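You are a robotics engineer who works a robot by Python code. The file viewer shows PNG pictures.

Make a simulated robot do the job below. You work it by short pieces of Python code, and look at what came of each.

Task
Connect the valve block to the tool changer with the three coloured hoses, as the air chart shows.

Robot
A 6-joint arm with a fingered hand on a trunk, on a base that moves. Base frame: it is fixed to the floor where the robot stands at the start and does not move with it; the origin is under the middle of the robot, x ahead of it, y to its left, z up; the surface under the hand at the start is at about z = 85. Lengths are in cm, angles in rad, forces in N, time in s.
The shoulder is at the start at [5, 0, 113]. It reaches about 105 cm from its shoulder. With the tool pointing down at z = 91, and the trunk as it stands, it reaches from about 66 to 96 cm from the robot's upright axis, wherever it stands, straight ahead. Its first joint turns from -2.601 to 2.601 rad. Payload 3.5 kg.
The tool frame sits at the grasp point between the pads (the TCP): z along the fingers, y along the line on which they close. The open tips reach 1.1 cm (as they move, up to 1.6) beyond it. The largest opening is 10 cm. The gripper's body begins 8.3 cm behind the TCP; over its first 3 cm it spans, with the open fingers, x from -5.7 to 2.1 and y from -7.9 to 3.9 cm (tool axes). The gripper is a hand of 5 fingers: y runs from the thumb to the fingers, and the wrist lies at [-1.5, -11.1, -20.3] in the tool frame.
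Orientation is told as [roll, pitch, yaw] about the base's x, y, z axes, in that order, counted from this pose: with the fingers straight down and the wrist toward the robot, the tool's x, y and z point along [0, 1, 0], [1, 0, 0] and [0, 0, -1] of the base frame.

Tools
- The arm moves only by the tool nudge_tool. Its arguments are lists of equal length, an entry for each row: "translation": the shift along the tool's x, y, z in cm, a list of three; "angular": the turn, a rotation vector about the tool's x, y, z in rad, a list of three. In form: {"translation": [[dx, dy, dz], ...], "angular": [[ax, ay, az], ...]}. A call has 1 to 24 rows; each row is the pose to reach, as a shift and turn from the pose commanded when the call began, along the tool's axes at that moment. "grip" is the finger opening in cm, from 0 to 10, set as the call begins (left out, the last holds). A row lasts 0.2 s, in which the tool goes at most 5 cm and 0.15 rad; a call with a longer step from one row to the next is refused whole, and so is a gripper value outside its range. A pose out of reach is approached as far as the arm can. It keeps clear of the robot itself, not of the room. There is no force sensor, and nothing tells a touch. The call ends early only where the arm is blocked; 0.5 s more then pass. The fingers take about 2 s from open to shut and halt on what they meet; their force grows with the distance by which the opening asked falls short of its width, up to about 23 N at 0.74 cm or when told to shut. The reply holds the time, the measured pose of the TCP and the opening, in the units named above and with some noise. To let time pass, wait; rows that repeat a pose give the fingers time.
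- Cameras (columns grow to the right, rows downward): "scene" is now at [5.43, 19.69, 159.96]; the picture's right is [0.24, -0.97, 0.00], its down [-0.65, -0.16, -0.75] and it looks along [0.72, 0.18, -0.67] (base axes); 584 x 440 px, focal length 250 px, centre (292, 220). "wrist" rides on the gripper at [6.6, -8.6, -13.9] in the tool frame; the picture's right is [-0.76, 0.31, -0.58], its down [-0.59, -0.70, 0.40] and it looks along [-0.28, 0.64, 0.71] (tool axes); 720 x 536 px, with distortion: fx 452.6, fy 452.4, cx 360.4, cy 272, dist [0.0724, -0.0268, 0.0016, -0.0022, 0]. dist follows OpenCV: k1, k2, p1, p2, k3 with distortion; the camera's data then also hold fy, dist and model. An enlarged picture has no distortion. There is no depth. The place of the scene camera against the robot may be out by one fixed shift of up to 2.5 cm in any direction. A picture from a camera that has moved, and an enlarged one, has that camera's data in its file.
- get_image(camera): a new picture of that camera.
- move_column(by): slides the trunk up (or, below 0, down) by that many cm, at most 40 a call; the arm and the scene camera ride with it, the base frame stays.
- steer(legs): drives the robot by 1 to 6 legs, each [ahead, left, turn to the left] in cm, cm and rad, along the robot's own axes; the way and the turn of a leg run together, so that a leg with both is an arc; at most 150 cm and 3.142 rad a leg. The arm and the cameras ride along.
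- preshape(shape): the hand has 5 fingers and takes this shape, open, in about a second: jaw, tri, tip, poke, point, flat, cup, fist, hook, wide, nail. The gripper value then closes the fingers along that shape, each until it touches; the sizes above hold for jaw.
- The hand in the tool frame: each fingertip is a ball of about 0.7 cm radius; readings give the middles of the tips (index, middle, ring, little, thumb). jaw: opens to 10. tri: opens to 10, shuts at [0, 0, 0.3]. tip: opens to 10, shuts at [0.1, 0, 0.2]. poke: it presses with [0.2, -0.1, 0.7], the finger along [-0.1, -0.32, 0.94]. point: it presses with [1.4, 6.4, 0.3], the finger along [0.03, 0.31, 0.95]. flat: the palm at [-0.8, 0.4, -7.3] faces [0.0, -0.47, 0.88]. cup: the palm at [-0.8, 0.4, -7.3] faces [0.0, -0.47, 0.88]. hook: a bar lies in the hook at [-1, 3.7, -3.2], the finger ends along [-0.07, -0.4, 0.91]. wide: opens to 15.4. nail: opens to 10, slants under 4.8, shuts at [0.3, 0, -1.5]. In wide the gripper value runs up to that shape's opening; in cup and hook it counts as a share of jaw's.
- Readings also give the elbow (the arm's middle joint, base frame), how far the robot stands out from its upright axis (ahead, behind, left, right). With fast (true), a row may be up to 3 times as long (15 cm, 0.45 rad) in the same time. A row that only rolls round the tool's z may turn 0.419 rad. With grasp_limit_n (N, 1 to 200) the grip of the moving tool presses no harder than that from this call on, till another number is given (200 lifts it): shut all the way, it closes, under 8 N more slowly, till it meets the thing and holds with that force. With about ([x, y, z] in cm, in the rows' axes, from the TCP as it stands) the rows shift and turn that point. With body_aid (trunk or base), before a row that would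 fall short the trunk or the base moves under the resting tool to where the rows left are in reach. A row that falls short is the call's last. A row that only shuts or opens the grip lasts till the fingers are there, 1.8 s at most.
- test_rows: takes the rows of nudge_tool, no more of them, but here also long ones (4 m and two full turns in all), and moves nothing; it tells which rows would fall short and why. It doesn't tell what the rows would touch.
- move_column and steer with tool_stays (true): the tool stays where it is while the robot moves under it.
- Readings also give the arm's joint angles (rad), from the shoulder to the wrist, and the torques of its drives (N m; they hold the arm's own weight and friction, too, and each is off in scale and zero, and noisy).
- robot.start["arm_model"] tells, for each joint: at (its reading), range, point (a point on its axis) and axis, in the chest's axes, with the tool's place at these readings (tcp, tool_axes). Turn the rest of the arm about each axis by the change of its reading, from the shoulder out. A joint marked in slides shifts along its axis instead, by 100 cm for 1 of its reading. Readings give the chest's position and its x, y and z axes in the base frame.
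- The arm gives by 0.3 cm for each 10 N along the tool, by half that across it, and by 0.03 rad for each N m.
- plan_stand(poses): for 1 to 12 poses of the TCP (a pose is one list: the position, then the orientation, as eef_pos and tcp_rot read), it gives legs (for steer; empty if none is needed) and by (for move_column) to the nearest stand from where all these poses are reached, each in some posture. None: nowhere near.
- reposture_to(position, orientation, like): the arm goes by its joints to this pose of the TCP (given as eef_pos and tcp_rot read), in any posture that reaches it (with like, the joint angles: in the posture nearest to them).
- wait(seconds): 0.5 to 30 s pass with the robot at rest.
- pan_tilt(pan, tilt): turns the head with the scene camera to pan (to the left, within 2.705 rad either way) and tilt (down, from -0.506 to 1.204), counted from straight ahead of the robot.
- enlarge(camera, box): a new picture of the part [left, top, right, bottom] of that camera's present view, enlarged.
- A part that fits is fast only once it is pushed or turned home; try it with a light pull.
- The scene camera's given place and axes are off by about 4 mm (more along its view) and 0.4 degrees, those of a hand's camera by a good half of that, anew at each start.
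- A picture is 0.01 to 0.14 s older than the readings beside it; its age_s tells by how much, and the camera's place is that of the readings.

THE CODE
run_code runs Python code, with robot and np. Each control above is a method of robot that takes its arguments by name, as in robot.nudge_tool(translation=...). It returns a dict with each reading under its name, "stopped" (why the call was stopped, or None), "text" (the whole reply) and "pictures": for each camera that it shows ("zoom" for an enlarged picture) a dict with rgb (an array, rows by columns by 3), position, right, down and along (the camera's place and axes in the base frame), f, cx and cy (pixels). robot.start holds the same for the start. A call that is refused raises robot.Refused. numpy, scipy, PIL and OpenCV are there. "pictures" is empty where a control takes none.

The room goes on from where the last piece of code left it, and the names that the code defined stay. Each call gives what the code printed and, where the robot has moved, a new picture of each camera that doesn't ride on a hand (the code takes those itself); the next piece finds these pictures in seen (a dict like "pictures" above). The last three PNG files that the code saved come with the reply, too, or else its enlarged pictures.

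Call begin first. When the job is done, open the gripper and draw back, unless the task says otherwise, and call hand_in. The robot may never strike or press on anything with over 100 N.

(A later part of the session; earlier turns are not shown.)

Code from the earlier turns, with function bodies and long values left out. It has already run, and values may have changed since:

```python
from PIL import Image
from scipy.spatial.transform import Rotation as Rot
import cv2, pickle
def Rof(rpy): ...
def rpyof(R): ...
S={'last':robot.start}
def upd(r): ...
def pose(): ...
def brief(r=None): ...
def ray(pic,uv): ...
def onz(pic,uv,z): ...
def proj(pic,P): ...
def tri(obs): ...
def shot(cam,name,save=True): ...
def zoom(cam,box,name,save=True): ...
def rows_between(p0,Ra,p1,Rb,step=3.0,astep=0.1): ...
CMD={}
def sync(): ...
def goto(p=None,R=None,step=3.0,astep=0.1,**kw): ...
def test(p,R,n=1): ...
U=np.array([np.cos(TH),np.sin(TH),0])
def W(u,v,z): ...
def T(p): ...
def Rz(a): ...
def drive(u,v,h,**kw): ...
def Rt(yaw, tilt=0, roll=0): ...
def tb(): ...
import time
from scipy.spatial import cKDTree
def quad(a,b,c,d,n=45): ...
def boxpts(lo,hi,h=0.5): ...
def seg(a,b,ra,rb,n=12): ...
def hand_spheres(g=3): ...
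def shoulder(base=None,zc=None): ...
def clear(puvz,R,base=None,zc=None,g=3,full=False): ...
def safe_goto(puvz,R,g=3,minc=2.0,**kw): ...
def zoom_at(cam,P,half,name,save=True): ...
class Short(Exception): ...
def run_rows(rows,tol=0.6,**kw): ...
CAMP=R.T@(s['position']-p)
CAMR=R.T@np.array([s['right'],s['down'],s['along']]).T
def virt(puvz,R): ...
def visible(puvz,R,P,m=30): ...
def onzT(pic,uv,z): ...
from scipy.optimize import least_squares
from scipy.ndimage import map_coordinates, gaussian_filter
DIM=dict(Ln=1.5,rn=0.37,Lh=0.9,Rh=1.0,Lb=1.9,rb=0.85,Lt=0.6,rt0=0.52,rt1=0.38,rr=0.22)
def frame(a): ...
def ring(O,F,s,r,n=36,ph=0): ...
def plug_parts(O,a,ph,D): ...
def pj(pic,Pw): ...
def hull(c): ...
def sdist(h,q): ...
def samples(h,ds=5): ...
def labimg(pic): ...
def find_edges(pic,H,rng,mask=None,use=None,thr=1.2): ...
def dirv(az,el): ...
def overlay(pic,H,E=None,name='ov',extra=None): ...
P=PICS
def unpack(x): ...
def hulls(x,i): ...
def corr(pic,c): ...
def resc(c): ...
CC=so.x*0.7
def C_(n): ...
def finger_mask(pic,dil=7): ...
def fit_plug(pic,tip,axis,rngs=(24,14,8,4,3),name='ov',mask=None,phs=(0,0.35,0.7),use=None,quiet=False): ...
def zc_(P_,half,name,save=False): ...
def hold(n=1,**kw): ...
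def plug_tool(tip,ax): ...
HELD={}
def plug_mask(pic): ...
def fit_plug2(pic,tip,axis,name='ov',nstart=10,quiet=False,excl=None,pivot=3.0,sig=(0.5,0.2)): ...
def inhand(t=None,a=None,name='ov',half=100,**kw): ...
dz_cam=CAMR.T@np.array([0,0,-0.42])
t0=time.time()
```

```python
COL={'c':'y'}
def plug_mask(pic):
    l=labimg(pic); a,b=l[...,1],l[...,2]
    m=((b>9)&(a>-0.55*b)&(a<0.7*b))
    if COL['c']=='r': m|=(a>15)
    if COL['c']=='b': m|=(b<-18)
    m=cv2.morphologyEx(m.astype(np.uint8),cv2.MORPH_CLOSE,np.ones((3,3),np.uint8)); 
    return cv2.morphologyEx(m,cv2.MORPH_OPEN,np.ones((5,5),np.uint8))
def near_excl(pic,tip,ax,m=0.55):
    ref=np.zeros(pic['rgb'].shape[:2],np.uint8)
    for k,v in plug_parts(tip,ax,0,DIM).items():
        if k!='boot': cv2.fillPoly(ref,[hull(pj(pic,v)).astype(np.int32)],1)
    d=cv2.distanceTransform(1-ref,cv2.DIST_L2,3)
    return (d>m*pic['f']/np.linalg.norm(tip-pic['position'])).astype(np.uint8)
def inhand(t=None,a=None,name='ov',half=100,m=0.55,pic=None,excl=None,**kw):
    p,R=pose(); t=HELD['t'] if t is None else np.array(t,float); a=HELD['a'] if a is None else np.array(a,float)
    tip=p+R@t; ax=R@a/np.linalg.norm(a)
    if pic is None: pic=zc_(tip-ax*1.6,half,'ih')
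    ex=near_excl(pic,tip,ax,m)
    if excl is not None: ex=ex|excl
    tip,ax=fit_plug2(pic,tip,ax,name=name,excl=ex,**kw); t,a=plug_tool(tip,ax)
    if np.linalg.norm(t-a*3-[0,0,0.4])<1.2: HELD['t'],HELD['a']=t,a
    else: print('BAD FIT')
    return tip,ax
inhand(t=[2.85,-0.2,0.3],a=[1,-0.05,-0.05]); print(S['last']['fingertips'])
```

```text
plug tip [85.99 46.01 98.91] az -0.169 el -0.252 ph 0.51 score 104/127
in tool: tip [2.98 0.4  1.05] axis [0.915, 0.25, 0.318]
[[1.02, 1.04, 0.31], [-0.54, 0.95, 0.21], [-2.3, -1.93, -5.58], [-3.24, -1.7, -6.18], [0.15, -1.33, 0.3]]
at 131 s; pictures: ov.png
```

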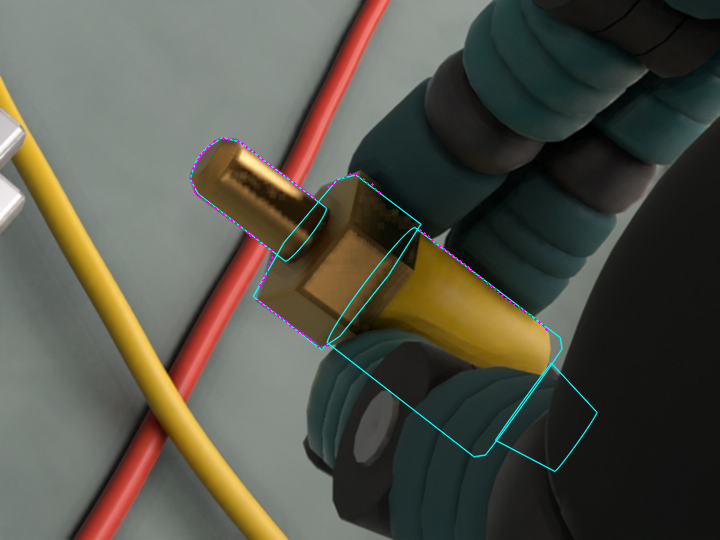

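```python
def hex_edges(pic,O,a,ph):
    F=frame(a); s1=DIM['Ln']; s2=s1+DIM['Lh']
    A=ring(O,F,s1,DIM['Rh'],6,ph); B=ring(O,F,s2,DIM['Rh'],6,ph); cam=pic['position']
    cen=O-F[0]*(s1+s2)/2
    mid=(A+np.roll(A,-1,0)+B+np.roll(B,-1,0))/4; nrm=mid-cen; vis=((cam-mid)*nrm).sum(1)/np.linalg.norm(cam-mid,axis=1)/0.75>0.08
    fv=(cam-A.mean(0))@F[0]>0.3; bv=(cam-B.mean(0))@F[0]<-0.3
    ids=[]
    for i in range(6):
        j=(i+1)%6
        if vis[i] and fv: ids.append((i,j))
        if vis[i]: ids.append((6+i,6+j))
        if vis[i] and vis[j]: ids.append((j,6+j))
    return ids
def hex_verts(pic,O,a,ph):
    F=frame(a); s1=DIM['Ln']; s2=s1+DIM['Lh']
    return pj(pic,np.vstack([ring(O,F,s1,DIM['Rh'],6,ph),ring(O,F,s2,DIM['Rh'],6,ph)]))
def search(pic,q,n,rng,thr):
    lab=labimg(pic); t=np.arange(-rng,rng+.01,0.5); X=q[:,None]+t[None,:,None]*n[:,None]
    pr=np.stack([map_coordinates(lab[...,i],[X[...,1]-0.5,X[...,0]-0.5],order=1,mode='nearest') for i in range(3)],-1)
    g=np.linalg.norm(np.gradient(pr,0.5,axis=1),axis=2); gw=g*np.exp(-0.5*(t/rng)**2)[None]; j=gw.argmax(1); good=(g[np.arange(len(j)),j]>thr)&(j>0)&(j<len(t)-1)
    return (q+t[j][:,None]*n)[good]
def refine(pic,x,x0,bad,rngs,pivot=3.0,sig=(0.3,0.3)):
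    O=lambda x:W(*x[:3])+dirv(x[3],x[4])*pivot
    Hf=lambda x:{k:hull(pj(pic,v)) for k,v in plug_parts(O(x),dirv(x[3],x[4]),x[5],DIM).items()}
    hh,ww=bad.shape
    for rng in rngs:
        H=Hf(x); E=find_edges(pic,H,rng,bad,('nip','hex','body'),thr=0.5)
        Vx=hex_verts(pic,O(x),dirv(x[3],x[4]),x[5]); I={}
        for i,j in hex_edges(pic,O(x),dirv(x[3],x[4]),x[5]):
            d=Vx[j]-Vx[i]; L=np.linalg.norm(d)
            if L<18: continue
            d/=L; q=Vx[i]+d*np.arange(7,L-6,5)[:,None]
            q=q[(q[:,0]>3)&(q[:,0]<ww-3)&(q[:,1]>3)&(q[:,1]<hh-3)]
            if len(q): q=q[(sdist(H['nip'],q)>3)&(bad[q[:,1].astype(int),q[:,0].astype(int)]==0)]
            if len(q): I[(i,j)]=search(pic,q,np.tile([d[1],-d[0]],(len(q),1)),rng,0.5)
        def res(x):
            H=Hf(x); Vx=hex_verts(pic,O(x),dirv(x[3],x[4]),x[5]); r=[sdist(H[k],qq) for k,qq in E.items() if len(qq)]
            for (i,j),qq in I.items():
                if len(qq): d=Vx[j]-Vx[i]; d/=np.linalg.norm(d); r.append(0.5*((qq-Vx[i])@[d[1],-d[0]]))
            return np.concatenate(r+[(x[:3]-x0[:3])/sig[0],(x[3:5]-x0[3:5])/sig[1]])
        so=least_squares(res,x,loss='cauchy',f_scale=max(0.8,rng/5),x_scale=0.01,max_nfev=12); x=so.x
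    return np.exp(-so.fun[:-5]**2/2).sum(),x,E,I,Hf(x),len(so.fun)-5
def fit_plug2(pic,tip,axis,name='ov',nstart=12,quiet=False,excl=None,pivot=3.0,sig=(0.3,0.3),spread=0.15):
    a=T(axis); a=a/np.linalg.norm(a); c0=T(tip)-a*pivot
    x0=np.r_[c0,np.arctan2(a[1],a[0]),np.arcsin(a[2]),0]
    O=lambda x:W(*x[:3])+dirv(x[3],x[4])*pivot
    Hf=lambda x:{k:hull(pj(pic,v)) for k,v in plug_parts(O(x),dirv(x[3],x[4]),x[5],DIM).items()}
    M=plug_mask(pic)
    if excl is None: excl=np.zeros_like(M)
    M=M*(1-excl); H0=Hf(x0)
    n,lab,st,ce=cv2.connectedComponentsWithStats(M); ref=np.zeros_like(M)
    for k in('hex','body','nip'): cv2.fillPoly(ref,[H0[k].astype(np.int32)],1)
    M=np.isin(lab,[i for i in range(1,n) if ((lab==i)&(ref>0)).sum()>300]).astype(np.uint8)
    cs,_=cv2.findContours(M,cv2.RETR_EXTERNAL,cv2.CHAIN_APPROX_NONE); q=np.vstack([c[:,0] for c in cs]).astype(float)[::7]+0.5
    hh,ww=M.shape; q=q[(q[:,0]>3)&(q[:,0]<ww-3)&(q[:,1]>3)&(q[:,1]<hh-3)]
    ex=cv2.dilate(excl,np.ones((9,9),np.uint8)); q=q[ex[q[:,1].astype(int),q[:,0].astype(int)]==0]
    def res1(x,s,xs):
        H=Hf(x); d=np.min([sdist(H[k],q) for k in('nip','hex','body')],0); c=np.where(d>0,2*s,s)
        return np.r_[np.sign(d)*np.sqrt(np.log1p((d/c)**2))*np.where(d>0,2,1),(x[:3]-x0[:3])/sig[0]*2,(x[3:5]-xs[3:5])/0.05]
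    bad=(1-cv2.dilate(M,np.ones((11,11),np.uint8)))|ex
    rs=np.random.RandomState(0); out=[]
    for i in range(nstart):
        xs=x0+(np.r_[0,0,0,rs.randn(2)*spread,0] if i>2 else 0); xs[5]=(i%3)*0.35; x=xs.copy()
        for s in(8,2): x=least_squares(res1,x,args=(s,xs),x_scale=0.01,max_nfev=10).x
        out.append(refine(pic,x,x0,bad,(8,5,3),pivot,sig))
    out.sort(key=lambda o:-o[0])
    sc,x,E,I,H,n=refine(pic,out[0][1],x0,bad,(3,2.5),pivot,sig)
    overlay(pic,H,{**E,**I},name)
    if not quiet:
        print('plug tip',T(O(x)),'az %.3f el %.3f ph %.2f score %.0f/%d'%(x[3],x[4],x[5],sc,n),'alts',[(int(o[0]),round(o[1][3],2),round(o[1][4],2)) for o in out[:4]])
    return O(x),dirv(x[3],x[4])
t0=time.time(); inhand(t=[2.85,-0.1,0.4],a=[1,0,0]); print(time.time()-t0)
```

```text
plug tip [86.03 46.55 99.42] az 0.159 el 0.039 ph 1.19 score 197/217 alts [(193, np.float64(0.16), np.float64(0.04)), (193, np.float64(0.16), np.float64(0.04)), (193, np.float64(0.16), np.float64(0.04)), (190, np.float64(0.16), np.float64(0.04))]
in tool: tip [3.1  0.01 0.42] axis [0.999, 0.021, -0.04]
12.516556024551392
at 131 s; pictures: ov.png
```

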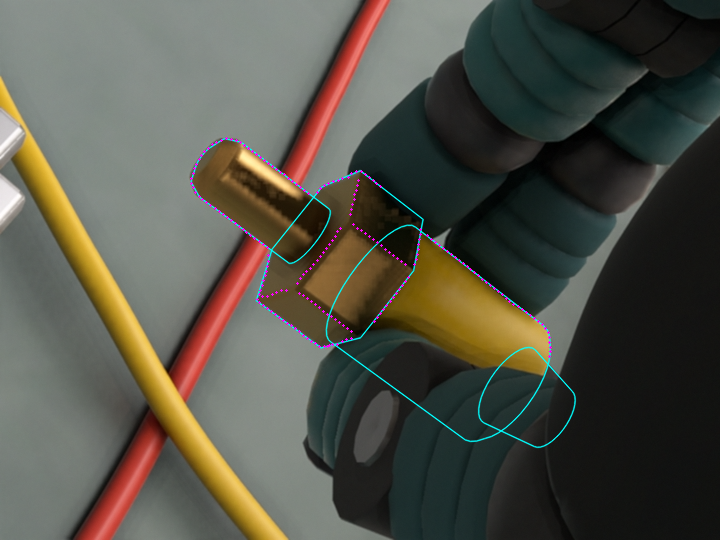

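```python
PD=dict(R=1.15,L=1.45,ch=0.12,sp=4.8)
def port_pts(c,D,az=0):
    F=frame(dirv(np.pi+az,0)); c=np.array(c)
    return np.vstack([ring(c,F,0,D['R']-D['ch'],32),ring(c,F,D['ch'],D['R'],32),ring(c,F,D['L'],D['R'],32)])
def brass_bad(pic,d=5):
    l=labimg(pic); a,b=l[...,1],l[...,2]; m=((b>12)&(a>-0.3*b)&(a<0.7*b)).astype(np.uint8)
    m=cv2.morphologyEx(m,cv2.MORPH_OPEN,np.ones((3,3),np.uint8))
    return 1-cv2.dilate(m,np.ones((2*d+1,2*d+1),np.uint8))
names=['v1','v4','v6','v5']; pcs=[corr(P[n],CC) for n in names]
def ph_(x,i):
    D=dict(R=x[3],L=x[4],ch=x[5],sp=x[6])
    return {k:hull(pj(pcs[i],port_pts(W(x[0],x[1]+(1-k)*D['sp'],x[2]),D))+x[7+2*i:9+2*i]) for k in range(3)}
x=np.r_[85.8,50.5,89.3,1.15,1.45,0.12,4.8,np.zeros(8)]
for rng in[14,8,5,3,3]:
    E=[find_edges(pcs[i],ph_(x,i),rng,brass_bad(pcs[i],rng)) for i in range(4)]
    def res(x):
        r=[]
        for i in range(4):
            H=ph_(x,i); r+=[sdist(H[k],q) for k,q in E[i].items() if len(q)]
        return np.concatenate(r+[x[7:]/4])
    so=least_squares(res,x,loss='cauchy',f_scale=max(0.8,rng/5),x_scale=np.r_[[.01]*7,[1]*8],max_nfev=25); x=so.x
print(np.round(x,3).tolist(),(np.abs(so.fun)<1).sum(),len(so.fun))
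for i in range(3): overlay(pcs[i],ph_(x,i),E[i],'ov%d'%i)
```

```text
[85.632, 50.474, 89.505, 1.171, 1.506, 0.077, 4.764, -6.828, -4.294, 3.369, -8.307, -15.549, -2.148, -7.119, -15.577] 501 600
at 131 s; pictures: ov0.png, ov1.png, ov2.png
```

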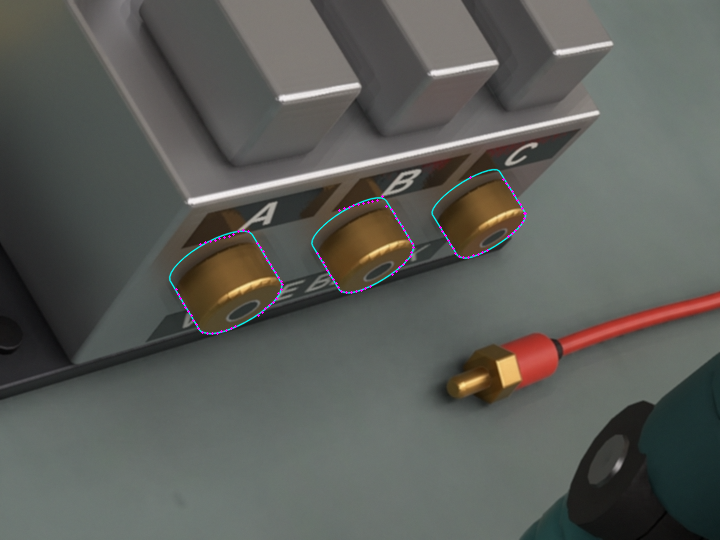

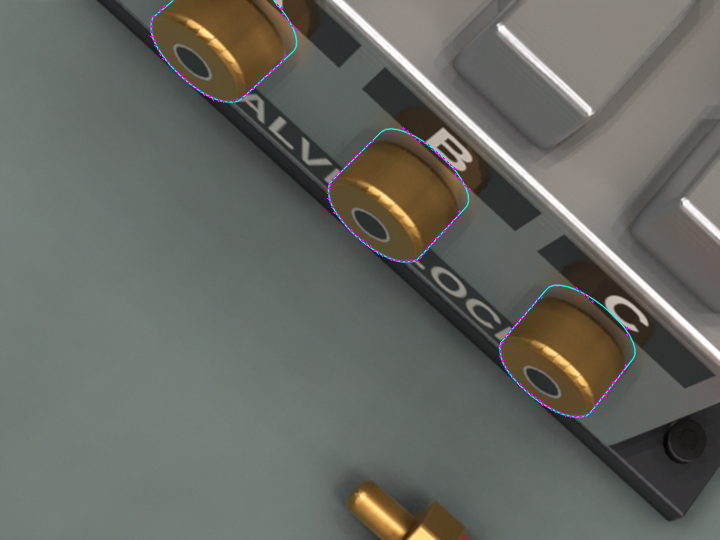

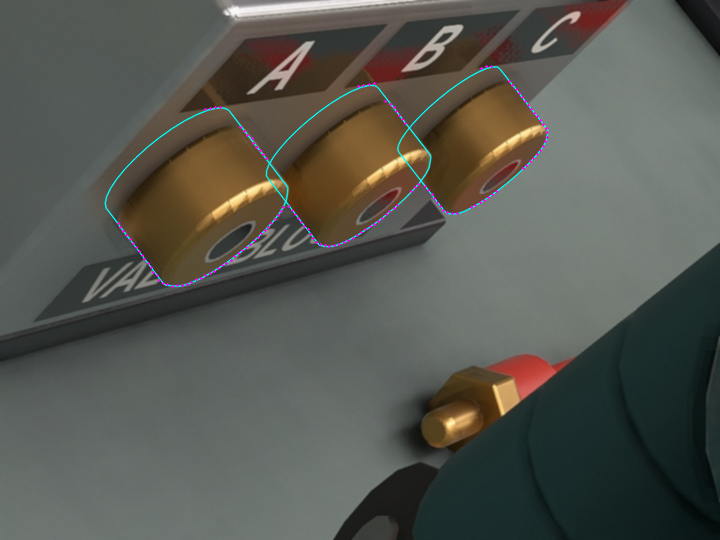

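```python
PD.update(R=1.171,L=1.2,ch=0.09,sp=4.77)
def align_R(R,a_tool,target):
    a=R@a_tool/np.linalg.norm(a_tool); c=np.cross(a,target); s=np.linalg.norm(c)
    return R if s<1e-6 else Rot.from_rotvec(c/s*np.arctan2(s,a@target)).as_matrix()@R
def fit_ports(pic,mid,ks=(0,1,2),name='ovp',bad=None,rngs=(30,18,10,5,3,3),quiet=False,sig=0.3):
    x0=np.array(mid,float); x=x0.copy()
    Hf=lambda x:{k:hull(pj(pic,port_pts(W(x[0],x[1]+(1-k)*PD['sp'],x[2]),PD))) for k in ks}
    for rng in rngs:
        b=brass_bad(pic,rng+2)
        if bad is not None: b=b|bad
        E=find_edges(pic,Hf(x),rng,b)
        for k in list(E):   # drop the rear arc
            F=frame(-U); rr=pj(pic,ring(W(x[0],x[1]+(1-k)*PD['sp'],x[2]),F,PD['L'],PD['R'],200))
            if len(E[k]): E[k]=E[k][cKDTree(rr).query(E[k])[0]>rng+8]
        def res(x):
            H=Hf(x); return np.concatenate([sdist(H[k],q) for k,q in E.items() if len(q)]+[(x-x0)/sig])
        so=least_squares(res,x,loss='cauchy',f_scale=max(0.8,rng/5),x_scale=0.01,max_nfev=25); x=so.x
    overlay(pic,Hf(x),E,name)
    if not quiet: print('mid port',x,'score %.0f/%d'%(np.exp(-so.fun[:-3]**2/2).sum(),len(so.fun)-3),'sd',np.sqrt(np.diag(np.linalg.inv(so.jac.T@so.jac))))
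    return x
def place_tip(tipuvz,R,**kw):
    return safe_goto(np.array(tipuvz)-T(R@HELD['t']),R,g=1.5,**kw)
Rins=align_R(Rt(-np.pi/2,0,-0.25),HELD['a'],U)
VB=np.array([85.75,50.5,89.35])
print(place_tip((84,45.9,94),Rins,step=1.5,astep=0.06)); tb()
print(place_tip((84.2,45.73,89.35),Rins,step=1)); tb()
shot('wrist','w21')
```

```text
(4.1, 'palm-chart')
t 132.4 uvz [81.07 46.04 94.59] rot [-0.04 -0.25 -1.55] gap 0.85 q [0.387, 1.436, 0.0, 0.175, -0.901, -1.206, 1.398] stopped None
(3.7, 'cam-valve')
t 134.1 uvz [81.23 45.86 89.86] rot [-0.04 -0.25 -1.55] gap 0.85 q [0.389, 1.367, 0.0, 0.185, -0.922, -1.162, 1.454] stopped None
at 134 s; pictures: scene, w21.png
```

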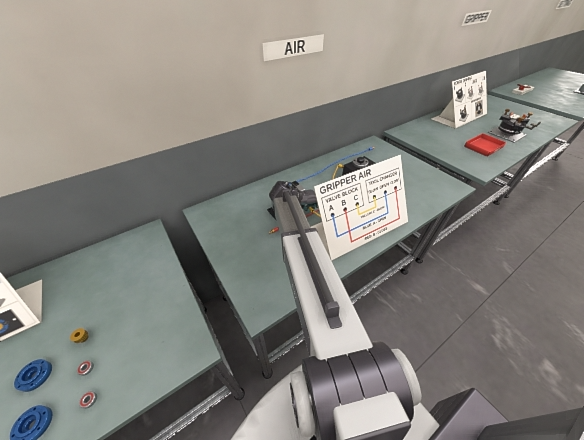

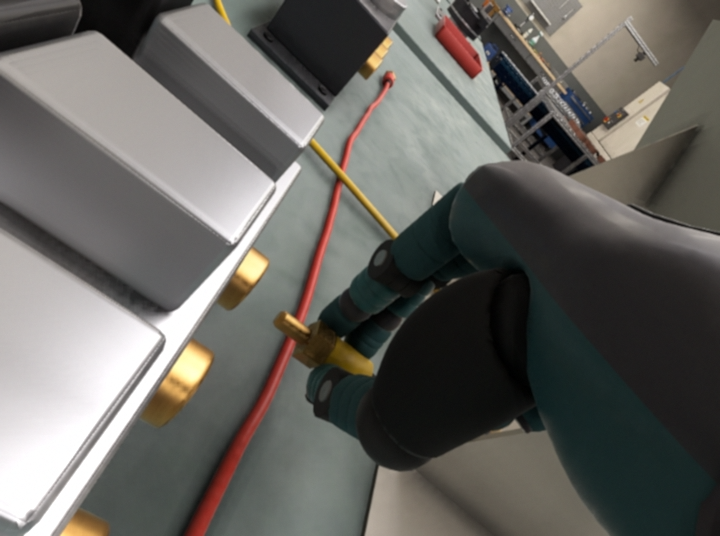

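```python
print(S['last']['fingertips'])
tip,ax=inhand(nstart=6)
pic=zc_(W(85.6,48.2,89.35),140,'pp')
VBm=fit_ports(pic,VB,ks=(1,2))
print('tip rel port C',T(tip)-(VBm+[0,-PD['sp'],0]),'axis',T(ax))
```

```text
[[0.84, 1.04, 0.28], [-0.54, 0.95, 0.21], [-2.3, -1.93, -5.58], [-3.24, -1.7, -6.18], [0.15, -1.33, 0.3]]
plug tip [84.12 45.84 89.41] az 0.001 el -0.007 ph 0.14 score 199/218 alts [(194, np.float64(0.0), np.float64(-0.01)), (194, np.float64(-0.0), np.float64(-0.01)), (194, np.float64(0.0), np.float64(-0.01)), (172, np.float64(-0.0), np.float64(-0.01))]
in tool: tip [ 2.9  -0.04  0.33] axis [0.999, 0.018, -0.031]
mid port [85.56 50.35 89.6 ] score 100/129 sd [0.   0.01 0.01]
tip rel port C [-1.45  0.27 -0.19] axis [ 1.    0.   -0.01]
at 134 s; pictures: ov.png, ovp.png
```

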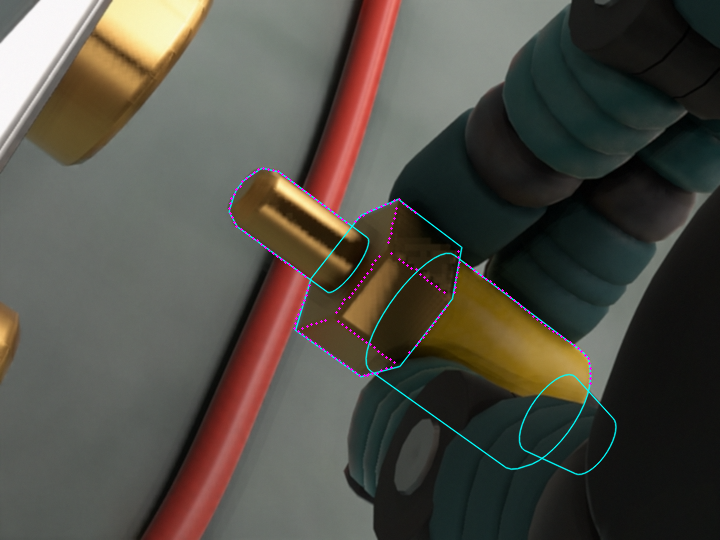

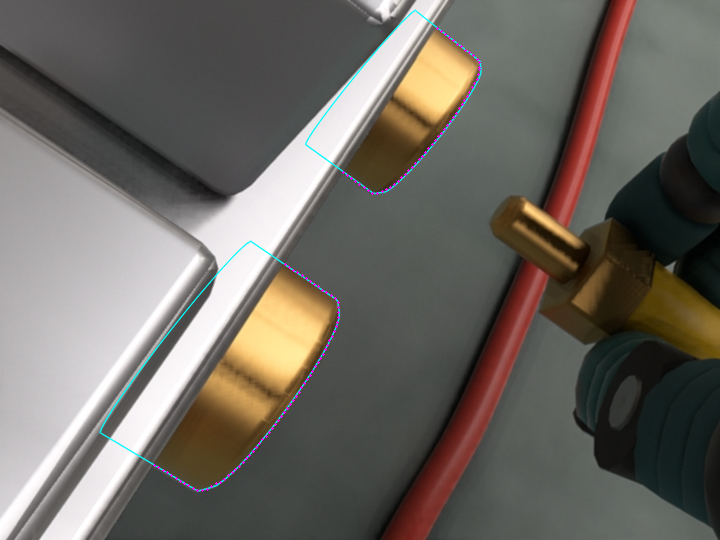

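```python
def shift(d,step=0.5,**kw):
    return run_rows(rows_between(CMD['p'],CMD['R'],CMD['p']+W(*d),CMD['R'],step),**kw)
def measure(mid,k,ks,nstart=3,half=140,m=0.4):
    port=np.array(mid)+[0,(1-k)*PD['sp'],0]
    p,R=pose(); tip=p+R@HELD['t']; ax=R@HELD['a']
    pic=zc_(tip-ax*1.6,100,'ih')
    ex=np.zeros(pic['rgb'].shape[:2],np.uint8)
    for kk in range(3):
        if pic['along']@(W(*mid)-pic['position'])>3: cv2.fillPoly(ex,[hull(pj(pic,port_pts(W(mid[0],mid[1]+(1-kk)*PD['sp'],mid[2]),PD))).astype(np.int32)],1)
    tip,ax=inhand(pic=pic,excl=cv2.dilate(ex,np.ones((9,9),np.uint8)),nstart=nstart,m=m)
    cen=np.array(mid)+[0,np.mean([(1-kk)*PD['sp'] for kk in ks]),0]
    pic=zc_(W(*cen),half,'pp'); bad=1-near_excl(pic,tip,ax,0.12)
    m_=fit_ports(pic,mid,ks=ks,bad=bad,rngs=(16,8,5,3,3))
    rel=T(tip)-(m_+[0,(1-k)*PD['sp'],0]); print('REL tip-port',rel,'axis',np.round(T(ax),3).tolist())
    return m_,rel,ax
shift([0.95,-0.27,0.19]); tb()
VBm,rel,ax=measure(VBm,2,(1,2))
```

```text
t 135.3 uvz [82.15 45.51 90.15] rot [-0.04 -0.25 -1.55] gap 0.85 q [0.387, 1.374, 0.0, 0.194, -0.92, -1.168, 1.449] stopped None
plug tip [85.22 45.53 89.49] az -0.000 el -0.000 ph 1.20 score 190/213 alts [(186, np.float64(-0.0), np.float64(-0.0)), (158, np.float64(-0.0), np.float64(-0.0)), (158, np.float64(-0.0), np.float64(-0.0))]
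in tool: tip [ 3.09 -0.12  0.52] axis [0.999, 0.02, -0.037]
mid port [85.76 50.35 89.46] score 80/100 sd [0.01 0.02 0.03]
REL tip-port [-0.54 -0.05  0.03] axis [1.0, -0.0, -0.0]
at 135 s; pictures: scene, ov.png, ovp.png
```

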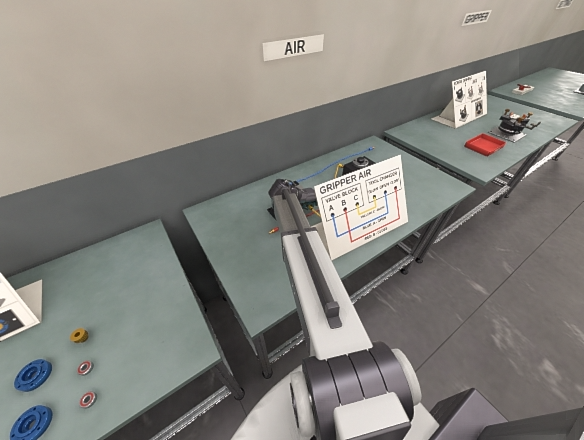

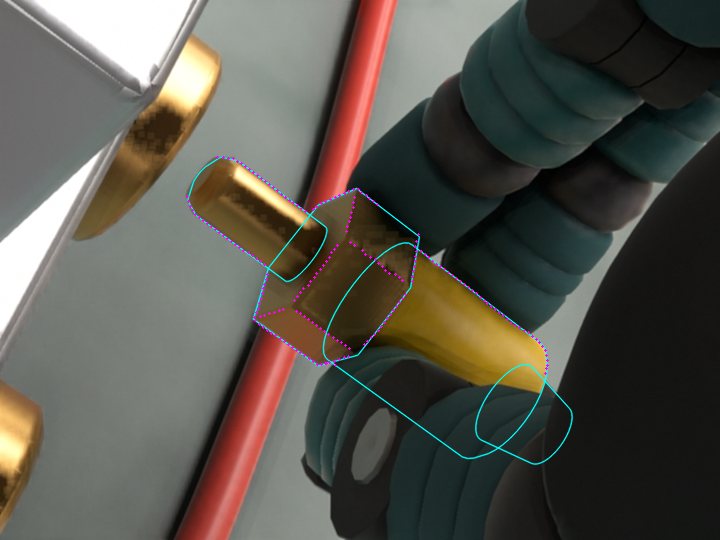

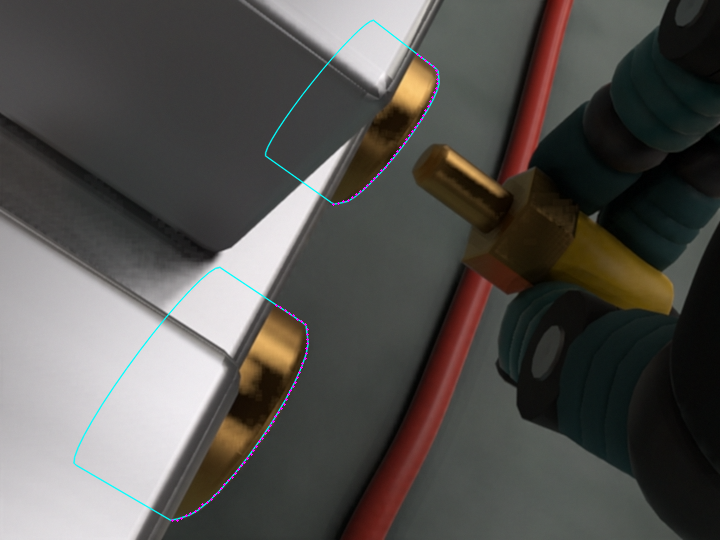

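```python
def look(name,half=90,cen=None):
    p,R=pose(); cen=p+R@np.array([2.0,0,0.4]) if cen is None else cen
    pic=zc_(cen,half,name,True); print(S['last']['fingertips'],S['last']['joint torques']); return pic
shift([1.2,0.04,-0.02],step=0.25); tb(); print('cmd',T(CMD['p']))
look('i1')
```

```text
t 136.6 uvz [83.07 45.57 90.13] rot [-0.04 -0.25 -1.55] gap 0.85 q [0.38, 1.375, 0.0, 0.204, -0.92, -1.176, 1.45] stopped None
cmd [83.27 45.59 90.06]
[[0.84, 1.04, 0.28], [-0.54, 0.95, 0.21], [-2.3, -1.93, -5.58], [-3.24, -1.7, -6.18], [0.02, -1.26, 0.29]] [-3.09, 21.03, -0.57, -1.69, -0.75, 1.06, 0.14]
at 137 s; pictures: scene, i1.png
```

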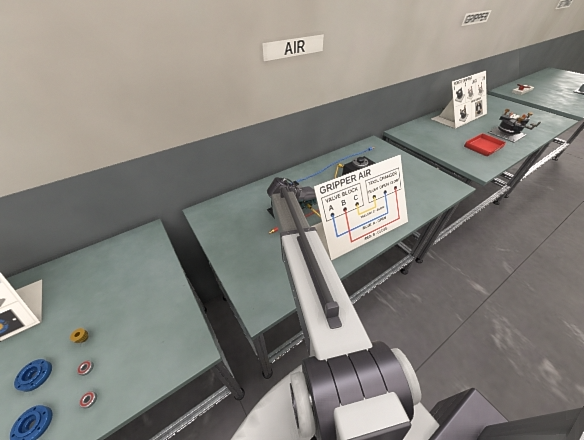

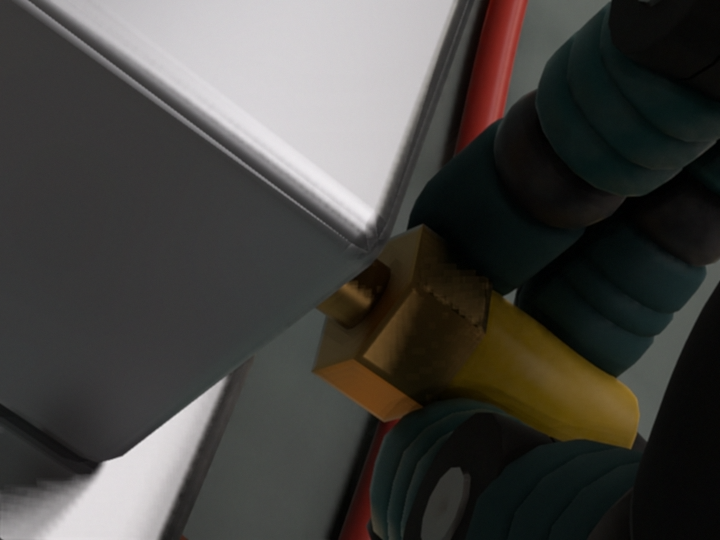

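```python
def where(nstart=3,m=0.35,name='ov'):
    p,R=pose(); tip=p+R@HELD['t']; ax=R@HELD['a']
    pic=zc_(tip-ax*2.2,80,'ih')
    ex=np.zeros(pic['rgb'].shape[:2],np.uint8)
    for kk in range(3): cv2.fillPoly(ex,[hull(pj(pic,port_pts(W(MID[0],MID[1]+(1-kk)*PD['sp'],MID[2]),PD))).astype(np.int32)],1)
    tip,ax=inhand(pic=pic,excl=cv2.dilate(ex,np.ones((9,9),np.uint8)),nstart=nstart,m=m,name=name)
    pc=pic['position']; M=np.array([pic['right'],pic['down'],pic['along']])
    print('tip in cam',M@(tip-pc),'depth in port %.2f'%(T(tip)[0]-MID[0]),'cam uvz',T(pc),'torq',S['last']['joint torques'])
    return tip,ax
MID=np.array([85.72,50.35,89.48])
where()
```

```text
plug tip [85.97 45.29 89.24] az -0.033 el -0.062 ph 0.22 score 157/187 alts [(147, np.float64(-0.04), np.float64(-0.06)), (147, np.float64(-0.04), np.float64(-0.06)), (147, np.float64(-0.03), np.float64(-0.06))]
in tool: tip [2.93 0.11 0.82] axis [0.999, 0.035, 0.03]
tip in cam [-3.13  1.77 17.2 ] depth in port 0.25 cam uvz [ 89.85  57.5  101.25] torq [-3.09, 21.03, -0.57, -1.69, -0.75, 1.06, 0.14]
at 137 s; pictures: ov.png
```

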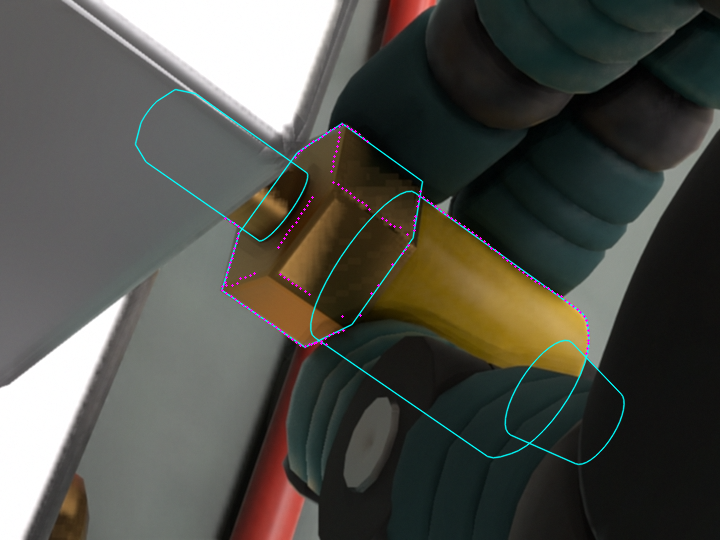

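```python
HELD['t'],HELD['a']=np.array([2.95,-0.05,0.5]),np.array([0.999,0.02,-0.03])
shift([0.5,0,0],step=0.17); tb(); print('cmd',T(CMD['p']),S['last']['fingertips'])
where()
```

```text
t 137.7 uvz [83.53 45.47 90.19] rot [-0.04 -0.25 -1.55] gap 0.85 q [0.379, 1.377, 0.0, 0.208, -0.92, -1.182, 1.452] stopped None
cmd [83.77 45.59 90.06] [[0.84, 1.04, 0.28], [-0.54, 0.95, 0.21], [-2.3, -1.93, -5.58], [-3.24, -1.7, -6.18], [0.02, -1.26, 0.29]]
plug tip [86.5  45.42 89.33] az -0.031 el -0.072 ph 0.35 score 93/106 alts [(88, np.float64(-0.03), np.float64(-0.07)), (88, np.float64(-0.03), np.float64(-0.07)), (88, np.float64(-0.03), np.float64(-0.07))]
in tool: tip [ 3.   -0.12  0.72] axis [0.999, 0.03, 0.037]
tip in cam [-3.11  1.79 17.13] depth in port 0.78 cam uvz [ 90.4   57.59 101.29] torq [-3.49, 21.61, -0.21, 0.59, -0.61, 1.66, 0.29]
at 138 s; pictures: scene, ov.png
```

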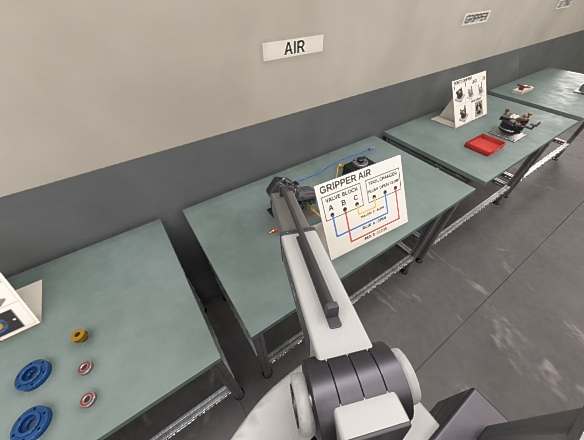

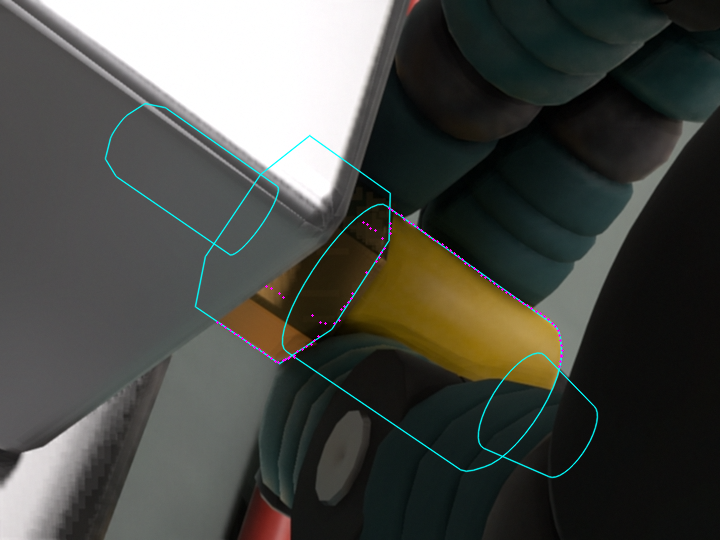

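```python
def camu():
    s=robot.get_image(camera='wrist')['pictures']['wrist']; M=np.array([s['right'],s['down'],s['along']]).T
    Rw=M@CAMR.T; return T(s['position']-Rw@CAMP)
def pushlog(d,n):
    for i in range(n):
        shift(d,step=0.15,tol=1.0); c=camu(); print('cmd',T(CMD['p']),'tcp(cam)',c,'lag',T(CMD['p'])-c,'tq',S['last']['joint torques'],'gap',S['last']['finger_gap'])
print(camu())
pushlog([0.25,0,0],4)
look('i2',80,W(83.8,45.6,89.4))
```

```text
[83.69 45.77 90.16]
cmd [84.02 45.59 90.06] tcp(cam) [83.73 45.76 90.08] lag [ 0.29 -0.17 -0.02] tq [-5.97, 21.16, -0.8, 4.13, -0.39, 2.65, 0.37] gap 1.01
cmd [84.27 45.59 90.06] tcp(cam) [83.78 45.85 90.17] lag [ 0.49 -0.26 -0.11] tq [-6.41, 23.51, -0.77, 6.65, -0.38, 3.01, 0.42] gap 1.01
cmd [84.52 45.59 90.06] tcp(cam) [84.11 45.73 90.17] lag [ 0.41 -0.15 -0.1 ] tq [-6.95, 23.81, -0.36, 8.46, -0.28, 3.69, 0.56] gap 0.97
cmd [84.77 45.59 90.06] tcp(cam) [84.41 45.66 90.09] lag [ 0.36 -0.07 -0.03] tq [-7.24, 23.62, -0.76, 7.39, -0.43, 3.22, 0.54] gap 0.95
[[1.07, 1.13, 0.24], [-0.54, 0.95, 0.21], [-2.3, -1.93, -5.58], [-3.24, -1.7, -6.18], [0.03, -1.36, 0.27]] [-7.24, 23.62, -0.76, 7.39, -0.43, 3.22, 0.54]
at 141 s; pictures: scene, i2.png
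```

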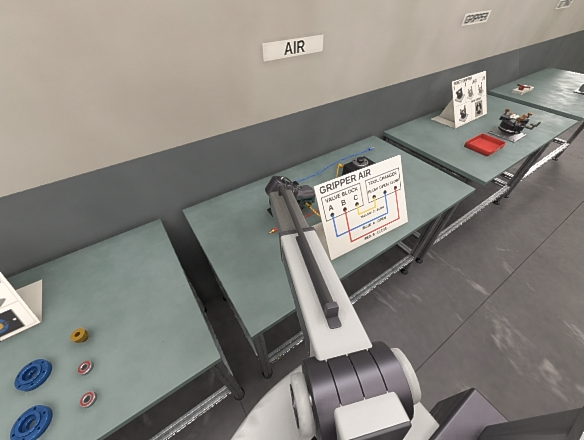

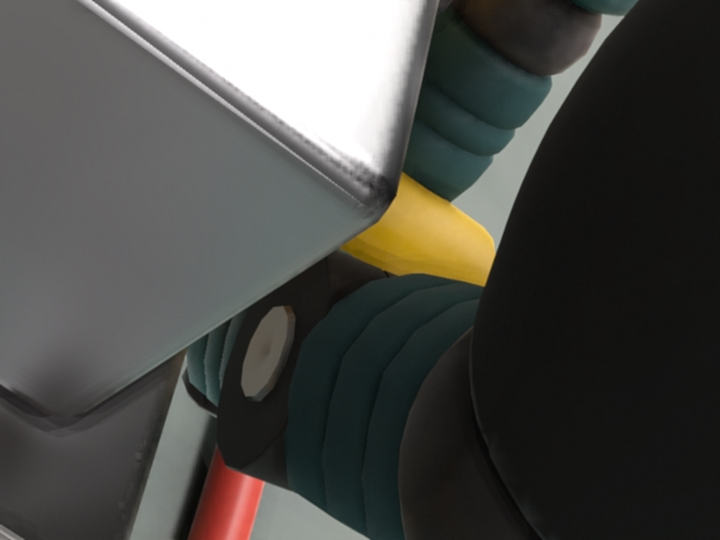

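```python
def rear_depth(pic,mid,k,name='ov',ds=(0.8,1.1,1.4)):
    port=np.array(mid)+[0,(1-k)*PD['sp'],0]; im=pic['rgb'].copy()
    for d,c in zip(ds,[(255,0,0),(0,255,0),(0,255,255)]):
        h=hull(pj(pic,plug_parts(W(*(port+[d,0,0])),U,0,DIM)['body'])); cv2.polylines(im,[np.round((h-0.5)*16).astype(np.int32)],True,c,1,cv2.LINE_AA,4)
    Image.fromarray(im).save(name+'.png')
rear_depth(P['i2c'],MID,2,'ov0'); rear_depth(P['ihc'],MID,2,'ov1')
```

```text
at 141 s; pictures: ov0.png, ov1.png
```

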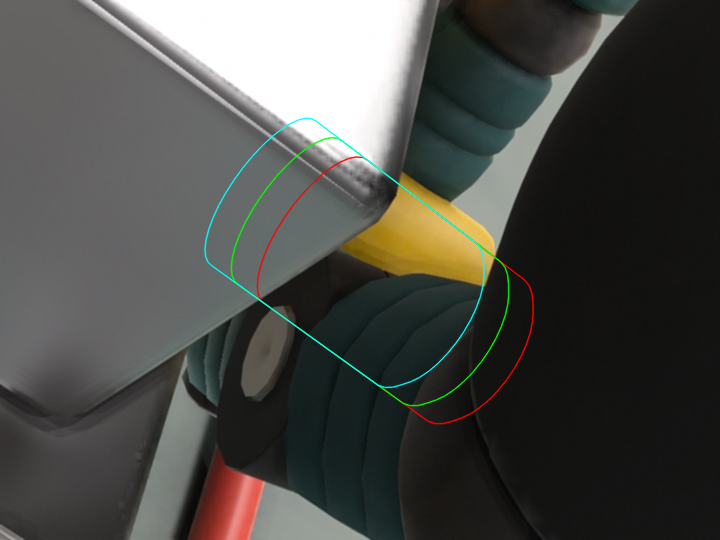

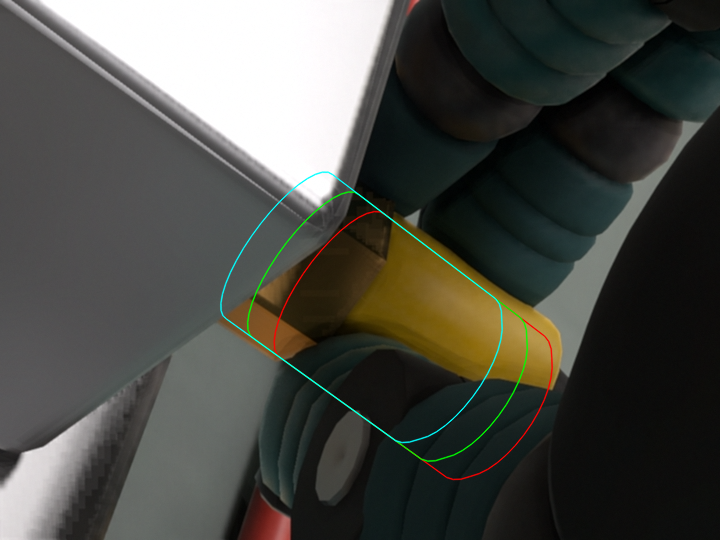

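```python
pushlog([0.15,0,0],2)
pic=look('i2',80,W(83.8,45.6,89.4)); rear_depth(pic,MID,2,'ov0')
pushlog([-0.25,0,0],4)
pic=look('i3',80,W(83.8,45.6,89.4)); rear_depth(pic,MID,2,'ov1')
import os
```

```text
cmd [84.92 45.59 90.06] tcp(cam) [84.43 45.66 90.08] lag [ 0.49 -0.07 -0.02] tq [-7.03, 25.03, -0.68, 8.99, -0.53, 3.88, 0.57] gap 0.95
cmd [85.07 45.59 90.06] tcp(cam) [84.62 45.72 90.04] lag [ 0.45 -0.14  0.02] tq [-7.2, 24.83, -0.32, 10.59, -0.77, 3.95, 0.55] gap 0.97
[[0.91, 1.04, 0.22], [-0.68, 1.12, 0.27], [-2.3, -1.93, -5.58], [-3.24, -1.7, -6.18], [-0.22, -1.3, 0.34]] [-7.2, 24.83, -0.32, 10.59, -0.77, 3.95, 0.55]
cmd [84.82 45.59 90.06] tcp(cam) [84.55 45.69 90.01] lag [ 0.27 -0.11  0.05] tq [-6.01, 23.61, -0.55, 6.21, -0.44, 3.08, 0.43] gap 0.97
cmd [84.57 45.59 90.06] tcp(cam) [84.53 45.87 90.08] lag [ 0.04 -0.28 -0.02] tq [-3.43, 22.02, -0.5, 0.49, -0.76, 1.88, 0.29] gap 0.97
cmd [84.32 45.59 90.06] tcp(cam) [84.39 45.72 90.09] lag [-0.07 -0.14 -0.02] tq [-1.94, 19.41, -0.51, -5.02, -0.72, 0.53, 0.02] gap 0.97
cmd [84.07 45.59 90.06] tcp(cam) [84.31 45.74 90.04] lag [-0.24 -0.15  0.02] tq [-0.8, 18.02, -0.29, -9.14, -0.79, -0.44, -0.1] gap 0.97
[[1.07, 1.2, 0.34], [-0.59, 1.1, 0.29], [-2.3, -1.93, -5.58], [-3.24, -1.7, -6.18], [0.02, -1.32, 0.28]] [-0.8, 18.02, -0.29, -9.14, -0.79, -0.44, -0.1]
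at 145 s; pictures: scene, ov0.png, i3.png, ov1.png
```

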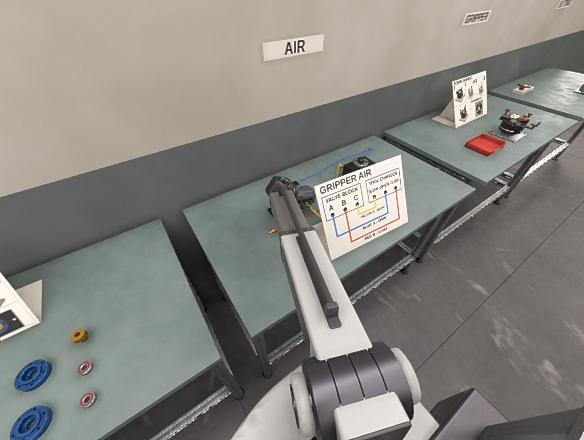

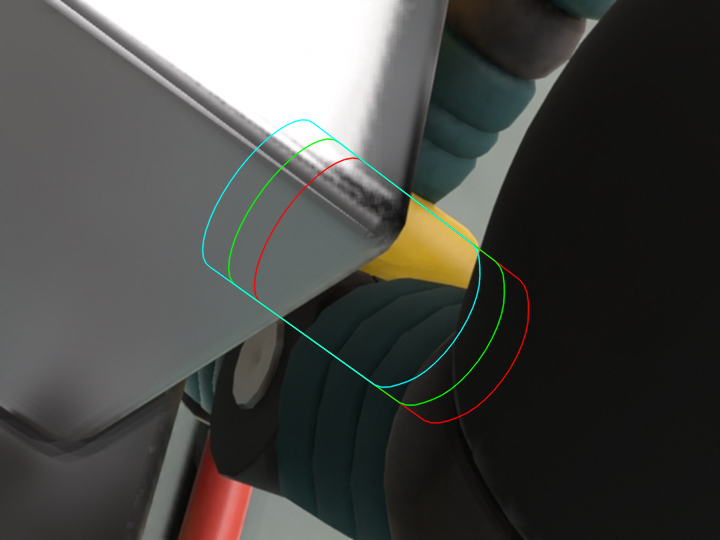

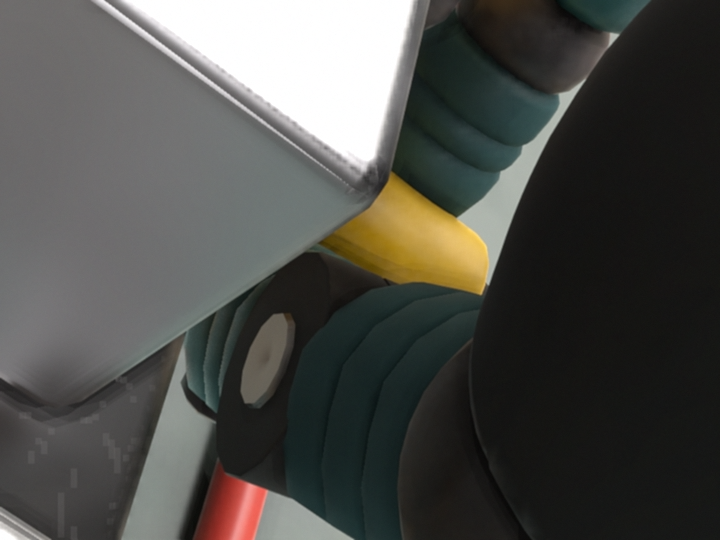

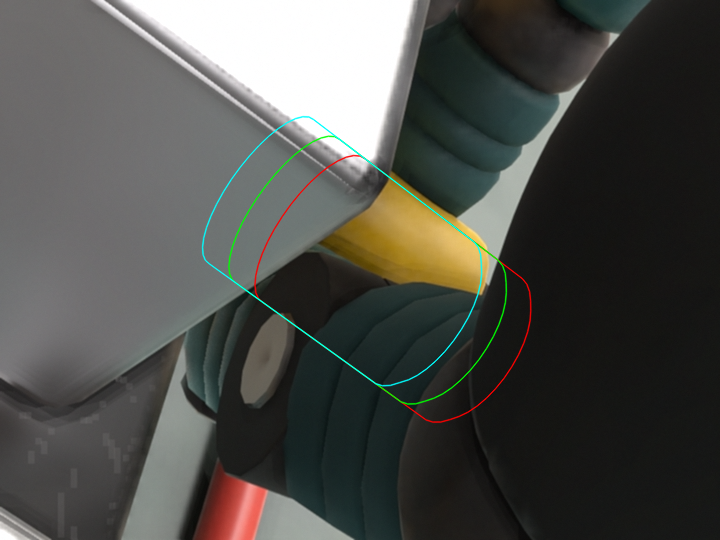

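```python
shift([0.3,0.1,0],step=0.15)
hold(3,grip=2.8); tb()
shift([-0.3,0.8,4.5],step=0.8); tb()
print(safe_goto((80.5,52,99),Rt(-1.45,0,-0.25),g=2.8,step=1.5)); tb()
shot('wrist','w22')
pic=zc_(W(84.5,45.6,89.4),70,'c1',True)
```

```text
t 147.4 uvz [84.4  45.91 90.06] rot [-0.04 -0.25 -1.55] gap 3.07 q [0.372, 1.379, 0.0, 0.213, -0.918, -1.183, 1.456] stopped None
t 149.0 uvz [83.99 46.7  94.68] rot [-0.04 -0.25 -1.55] gap 3.07 q [0.361, 1.443, 0.0, 0.201, -0.899, -1.23, 1.407] stopped None
(2.8, 'fing-valve')
t 150.7 uvz [80.37 52.   99.09] rot [ 0.01 -0.25 -1.45] gap 3.07 q [0.318, 1.497, 0.0, 0.122, -0.869, -1.187, 1.353] stopped None
at 151 s; pictures: scene, w22.png, c1.png
```

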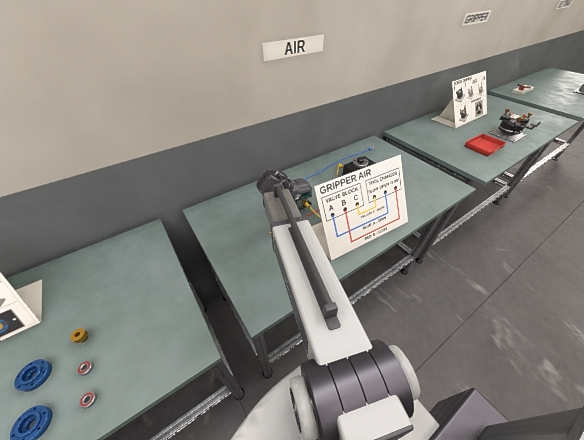

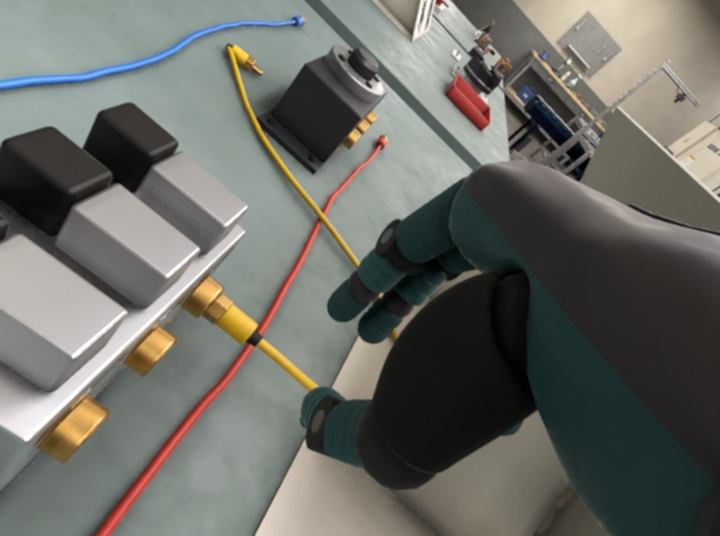

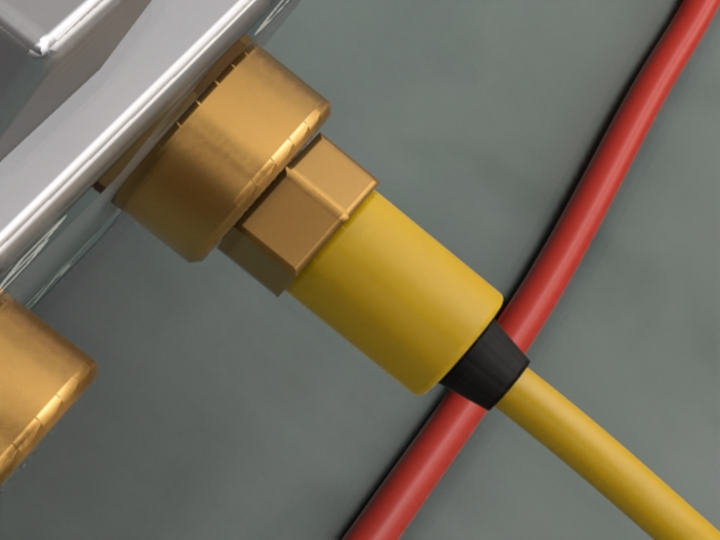

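```python
print(safe_goto((80.5,62,101),Rt(-1.2,0,-0.1),g=3))
print(safe_goto((82,66,96),Rt(-0.3),g=4,grip=4)); tb()
print(safe_goto((82.3,64.5,91),Rt(0),g=4)); tb()
shot('wrist','w23')
COL['c']='r'
pic=zc_(W(82.3,64.7,85.75),80,'r1',True)
```

```text
(4.0, 'palm-chart')
(6.1, 'fing-valve')
t 154.3 uvz [81.98 66.25 96.  ] rot [ 0.  -0.  -0.3] gap 4.03 q [0.347, 1.497, 0.0, 0.063, 0.037, -0.853, -0.056] stopped None
(3.7, 'palm-valve')
t 155.5 uvz [82.4  64.7  90.92] rot [-0.   -0.01 -0.  ] gap 4.03 q [0.424, 1.412, 0.0, 0.089, 0.337, -0.834, -0.571] stopped None
at 156 s; pictures: scene, w23.png, r1.png
```

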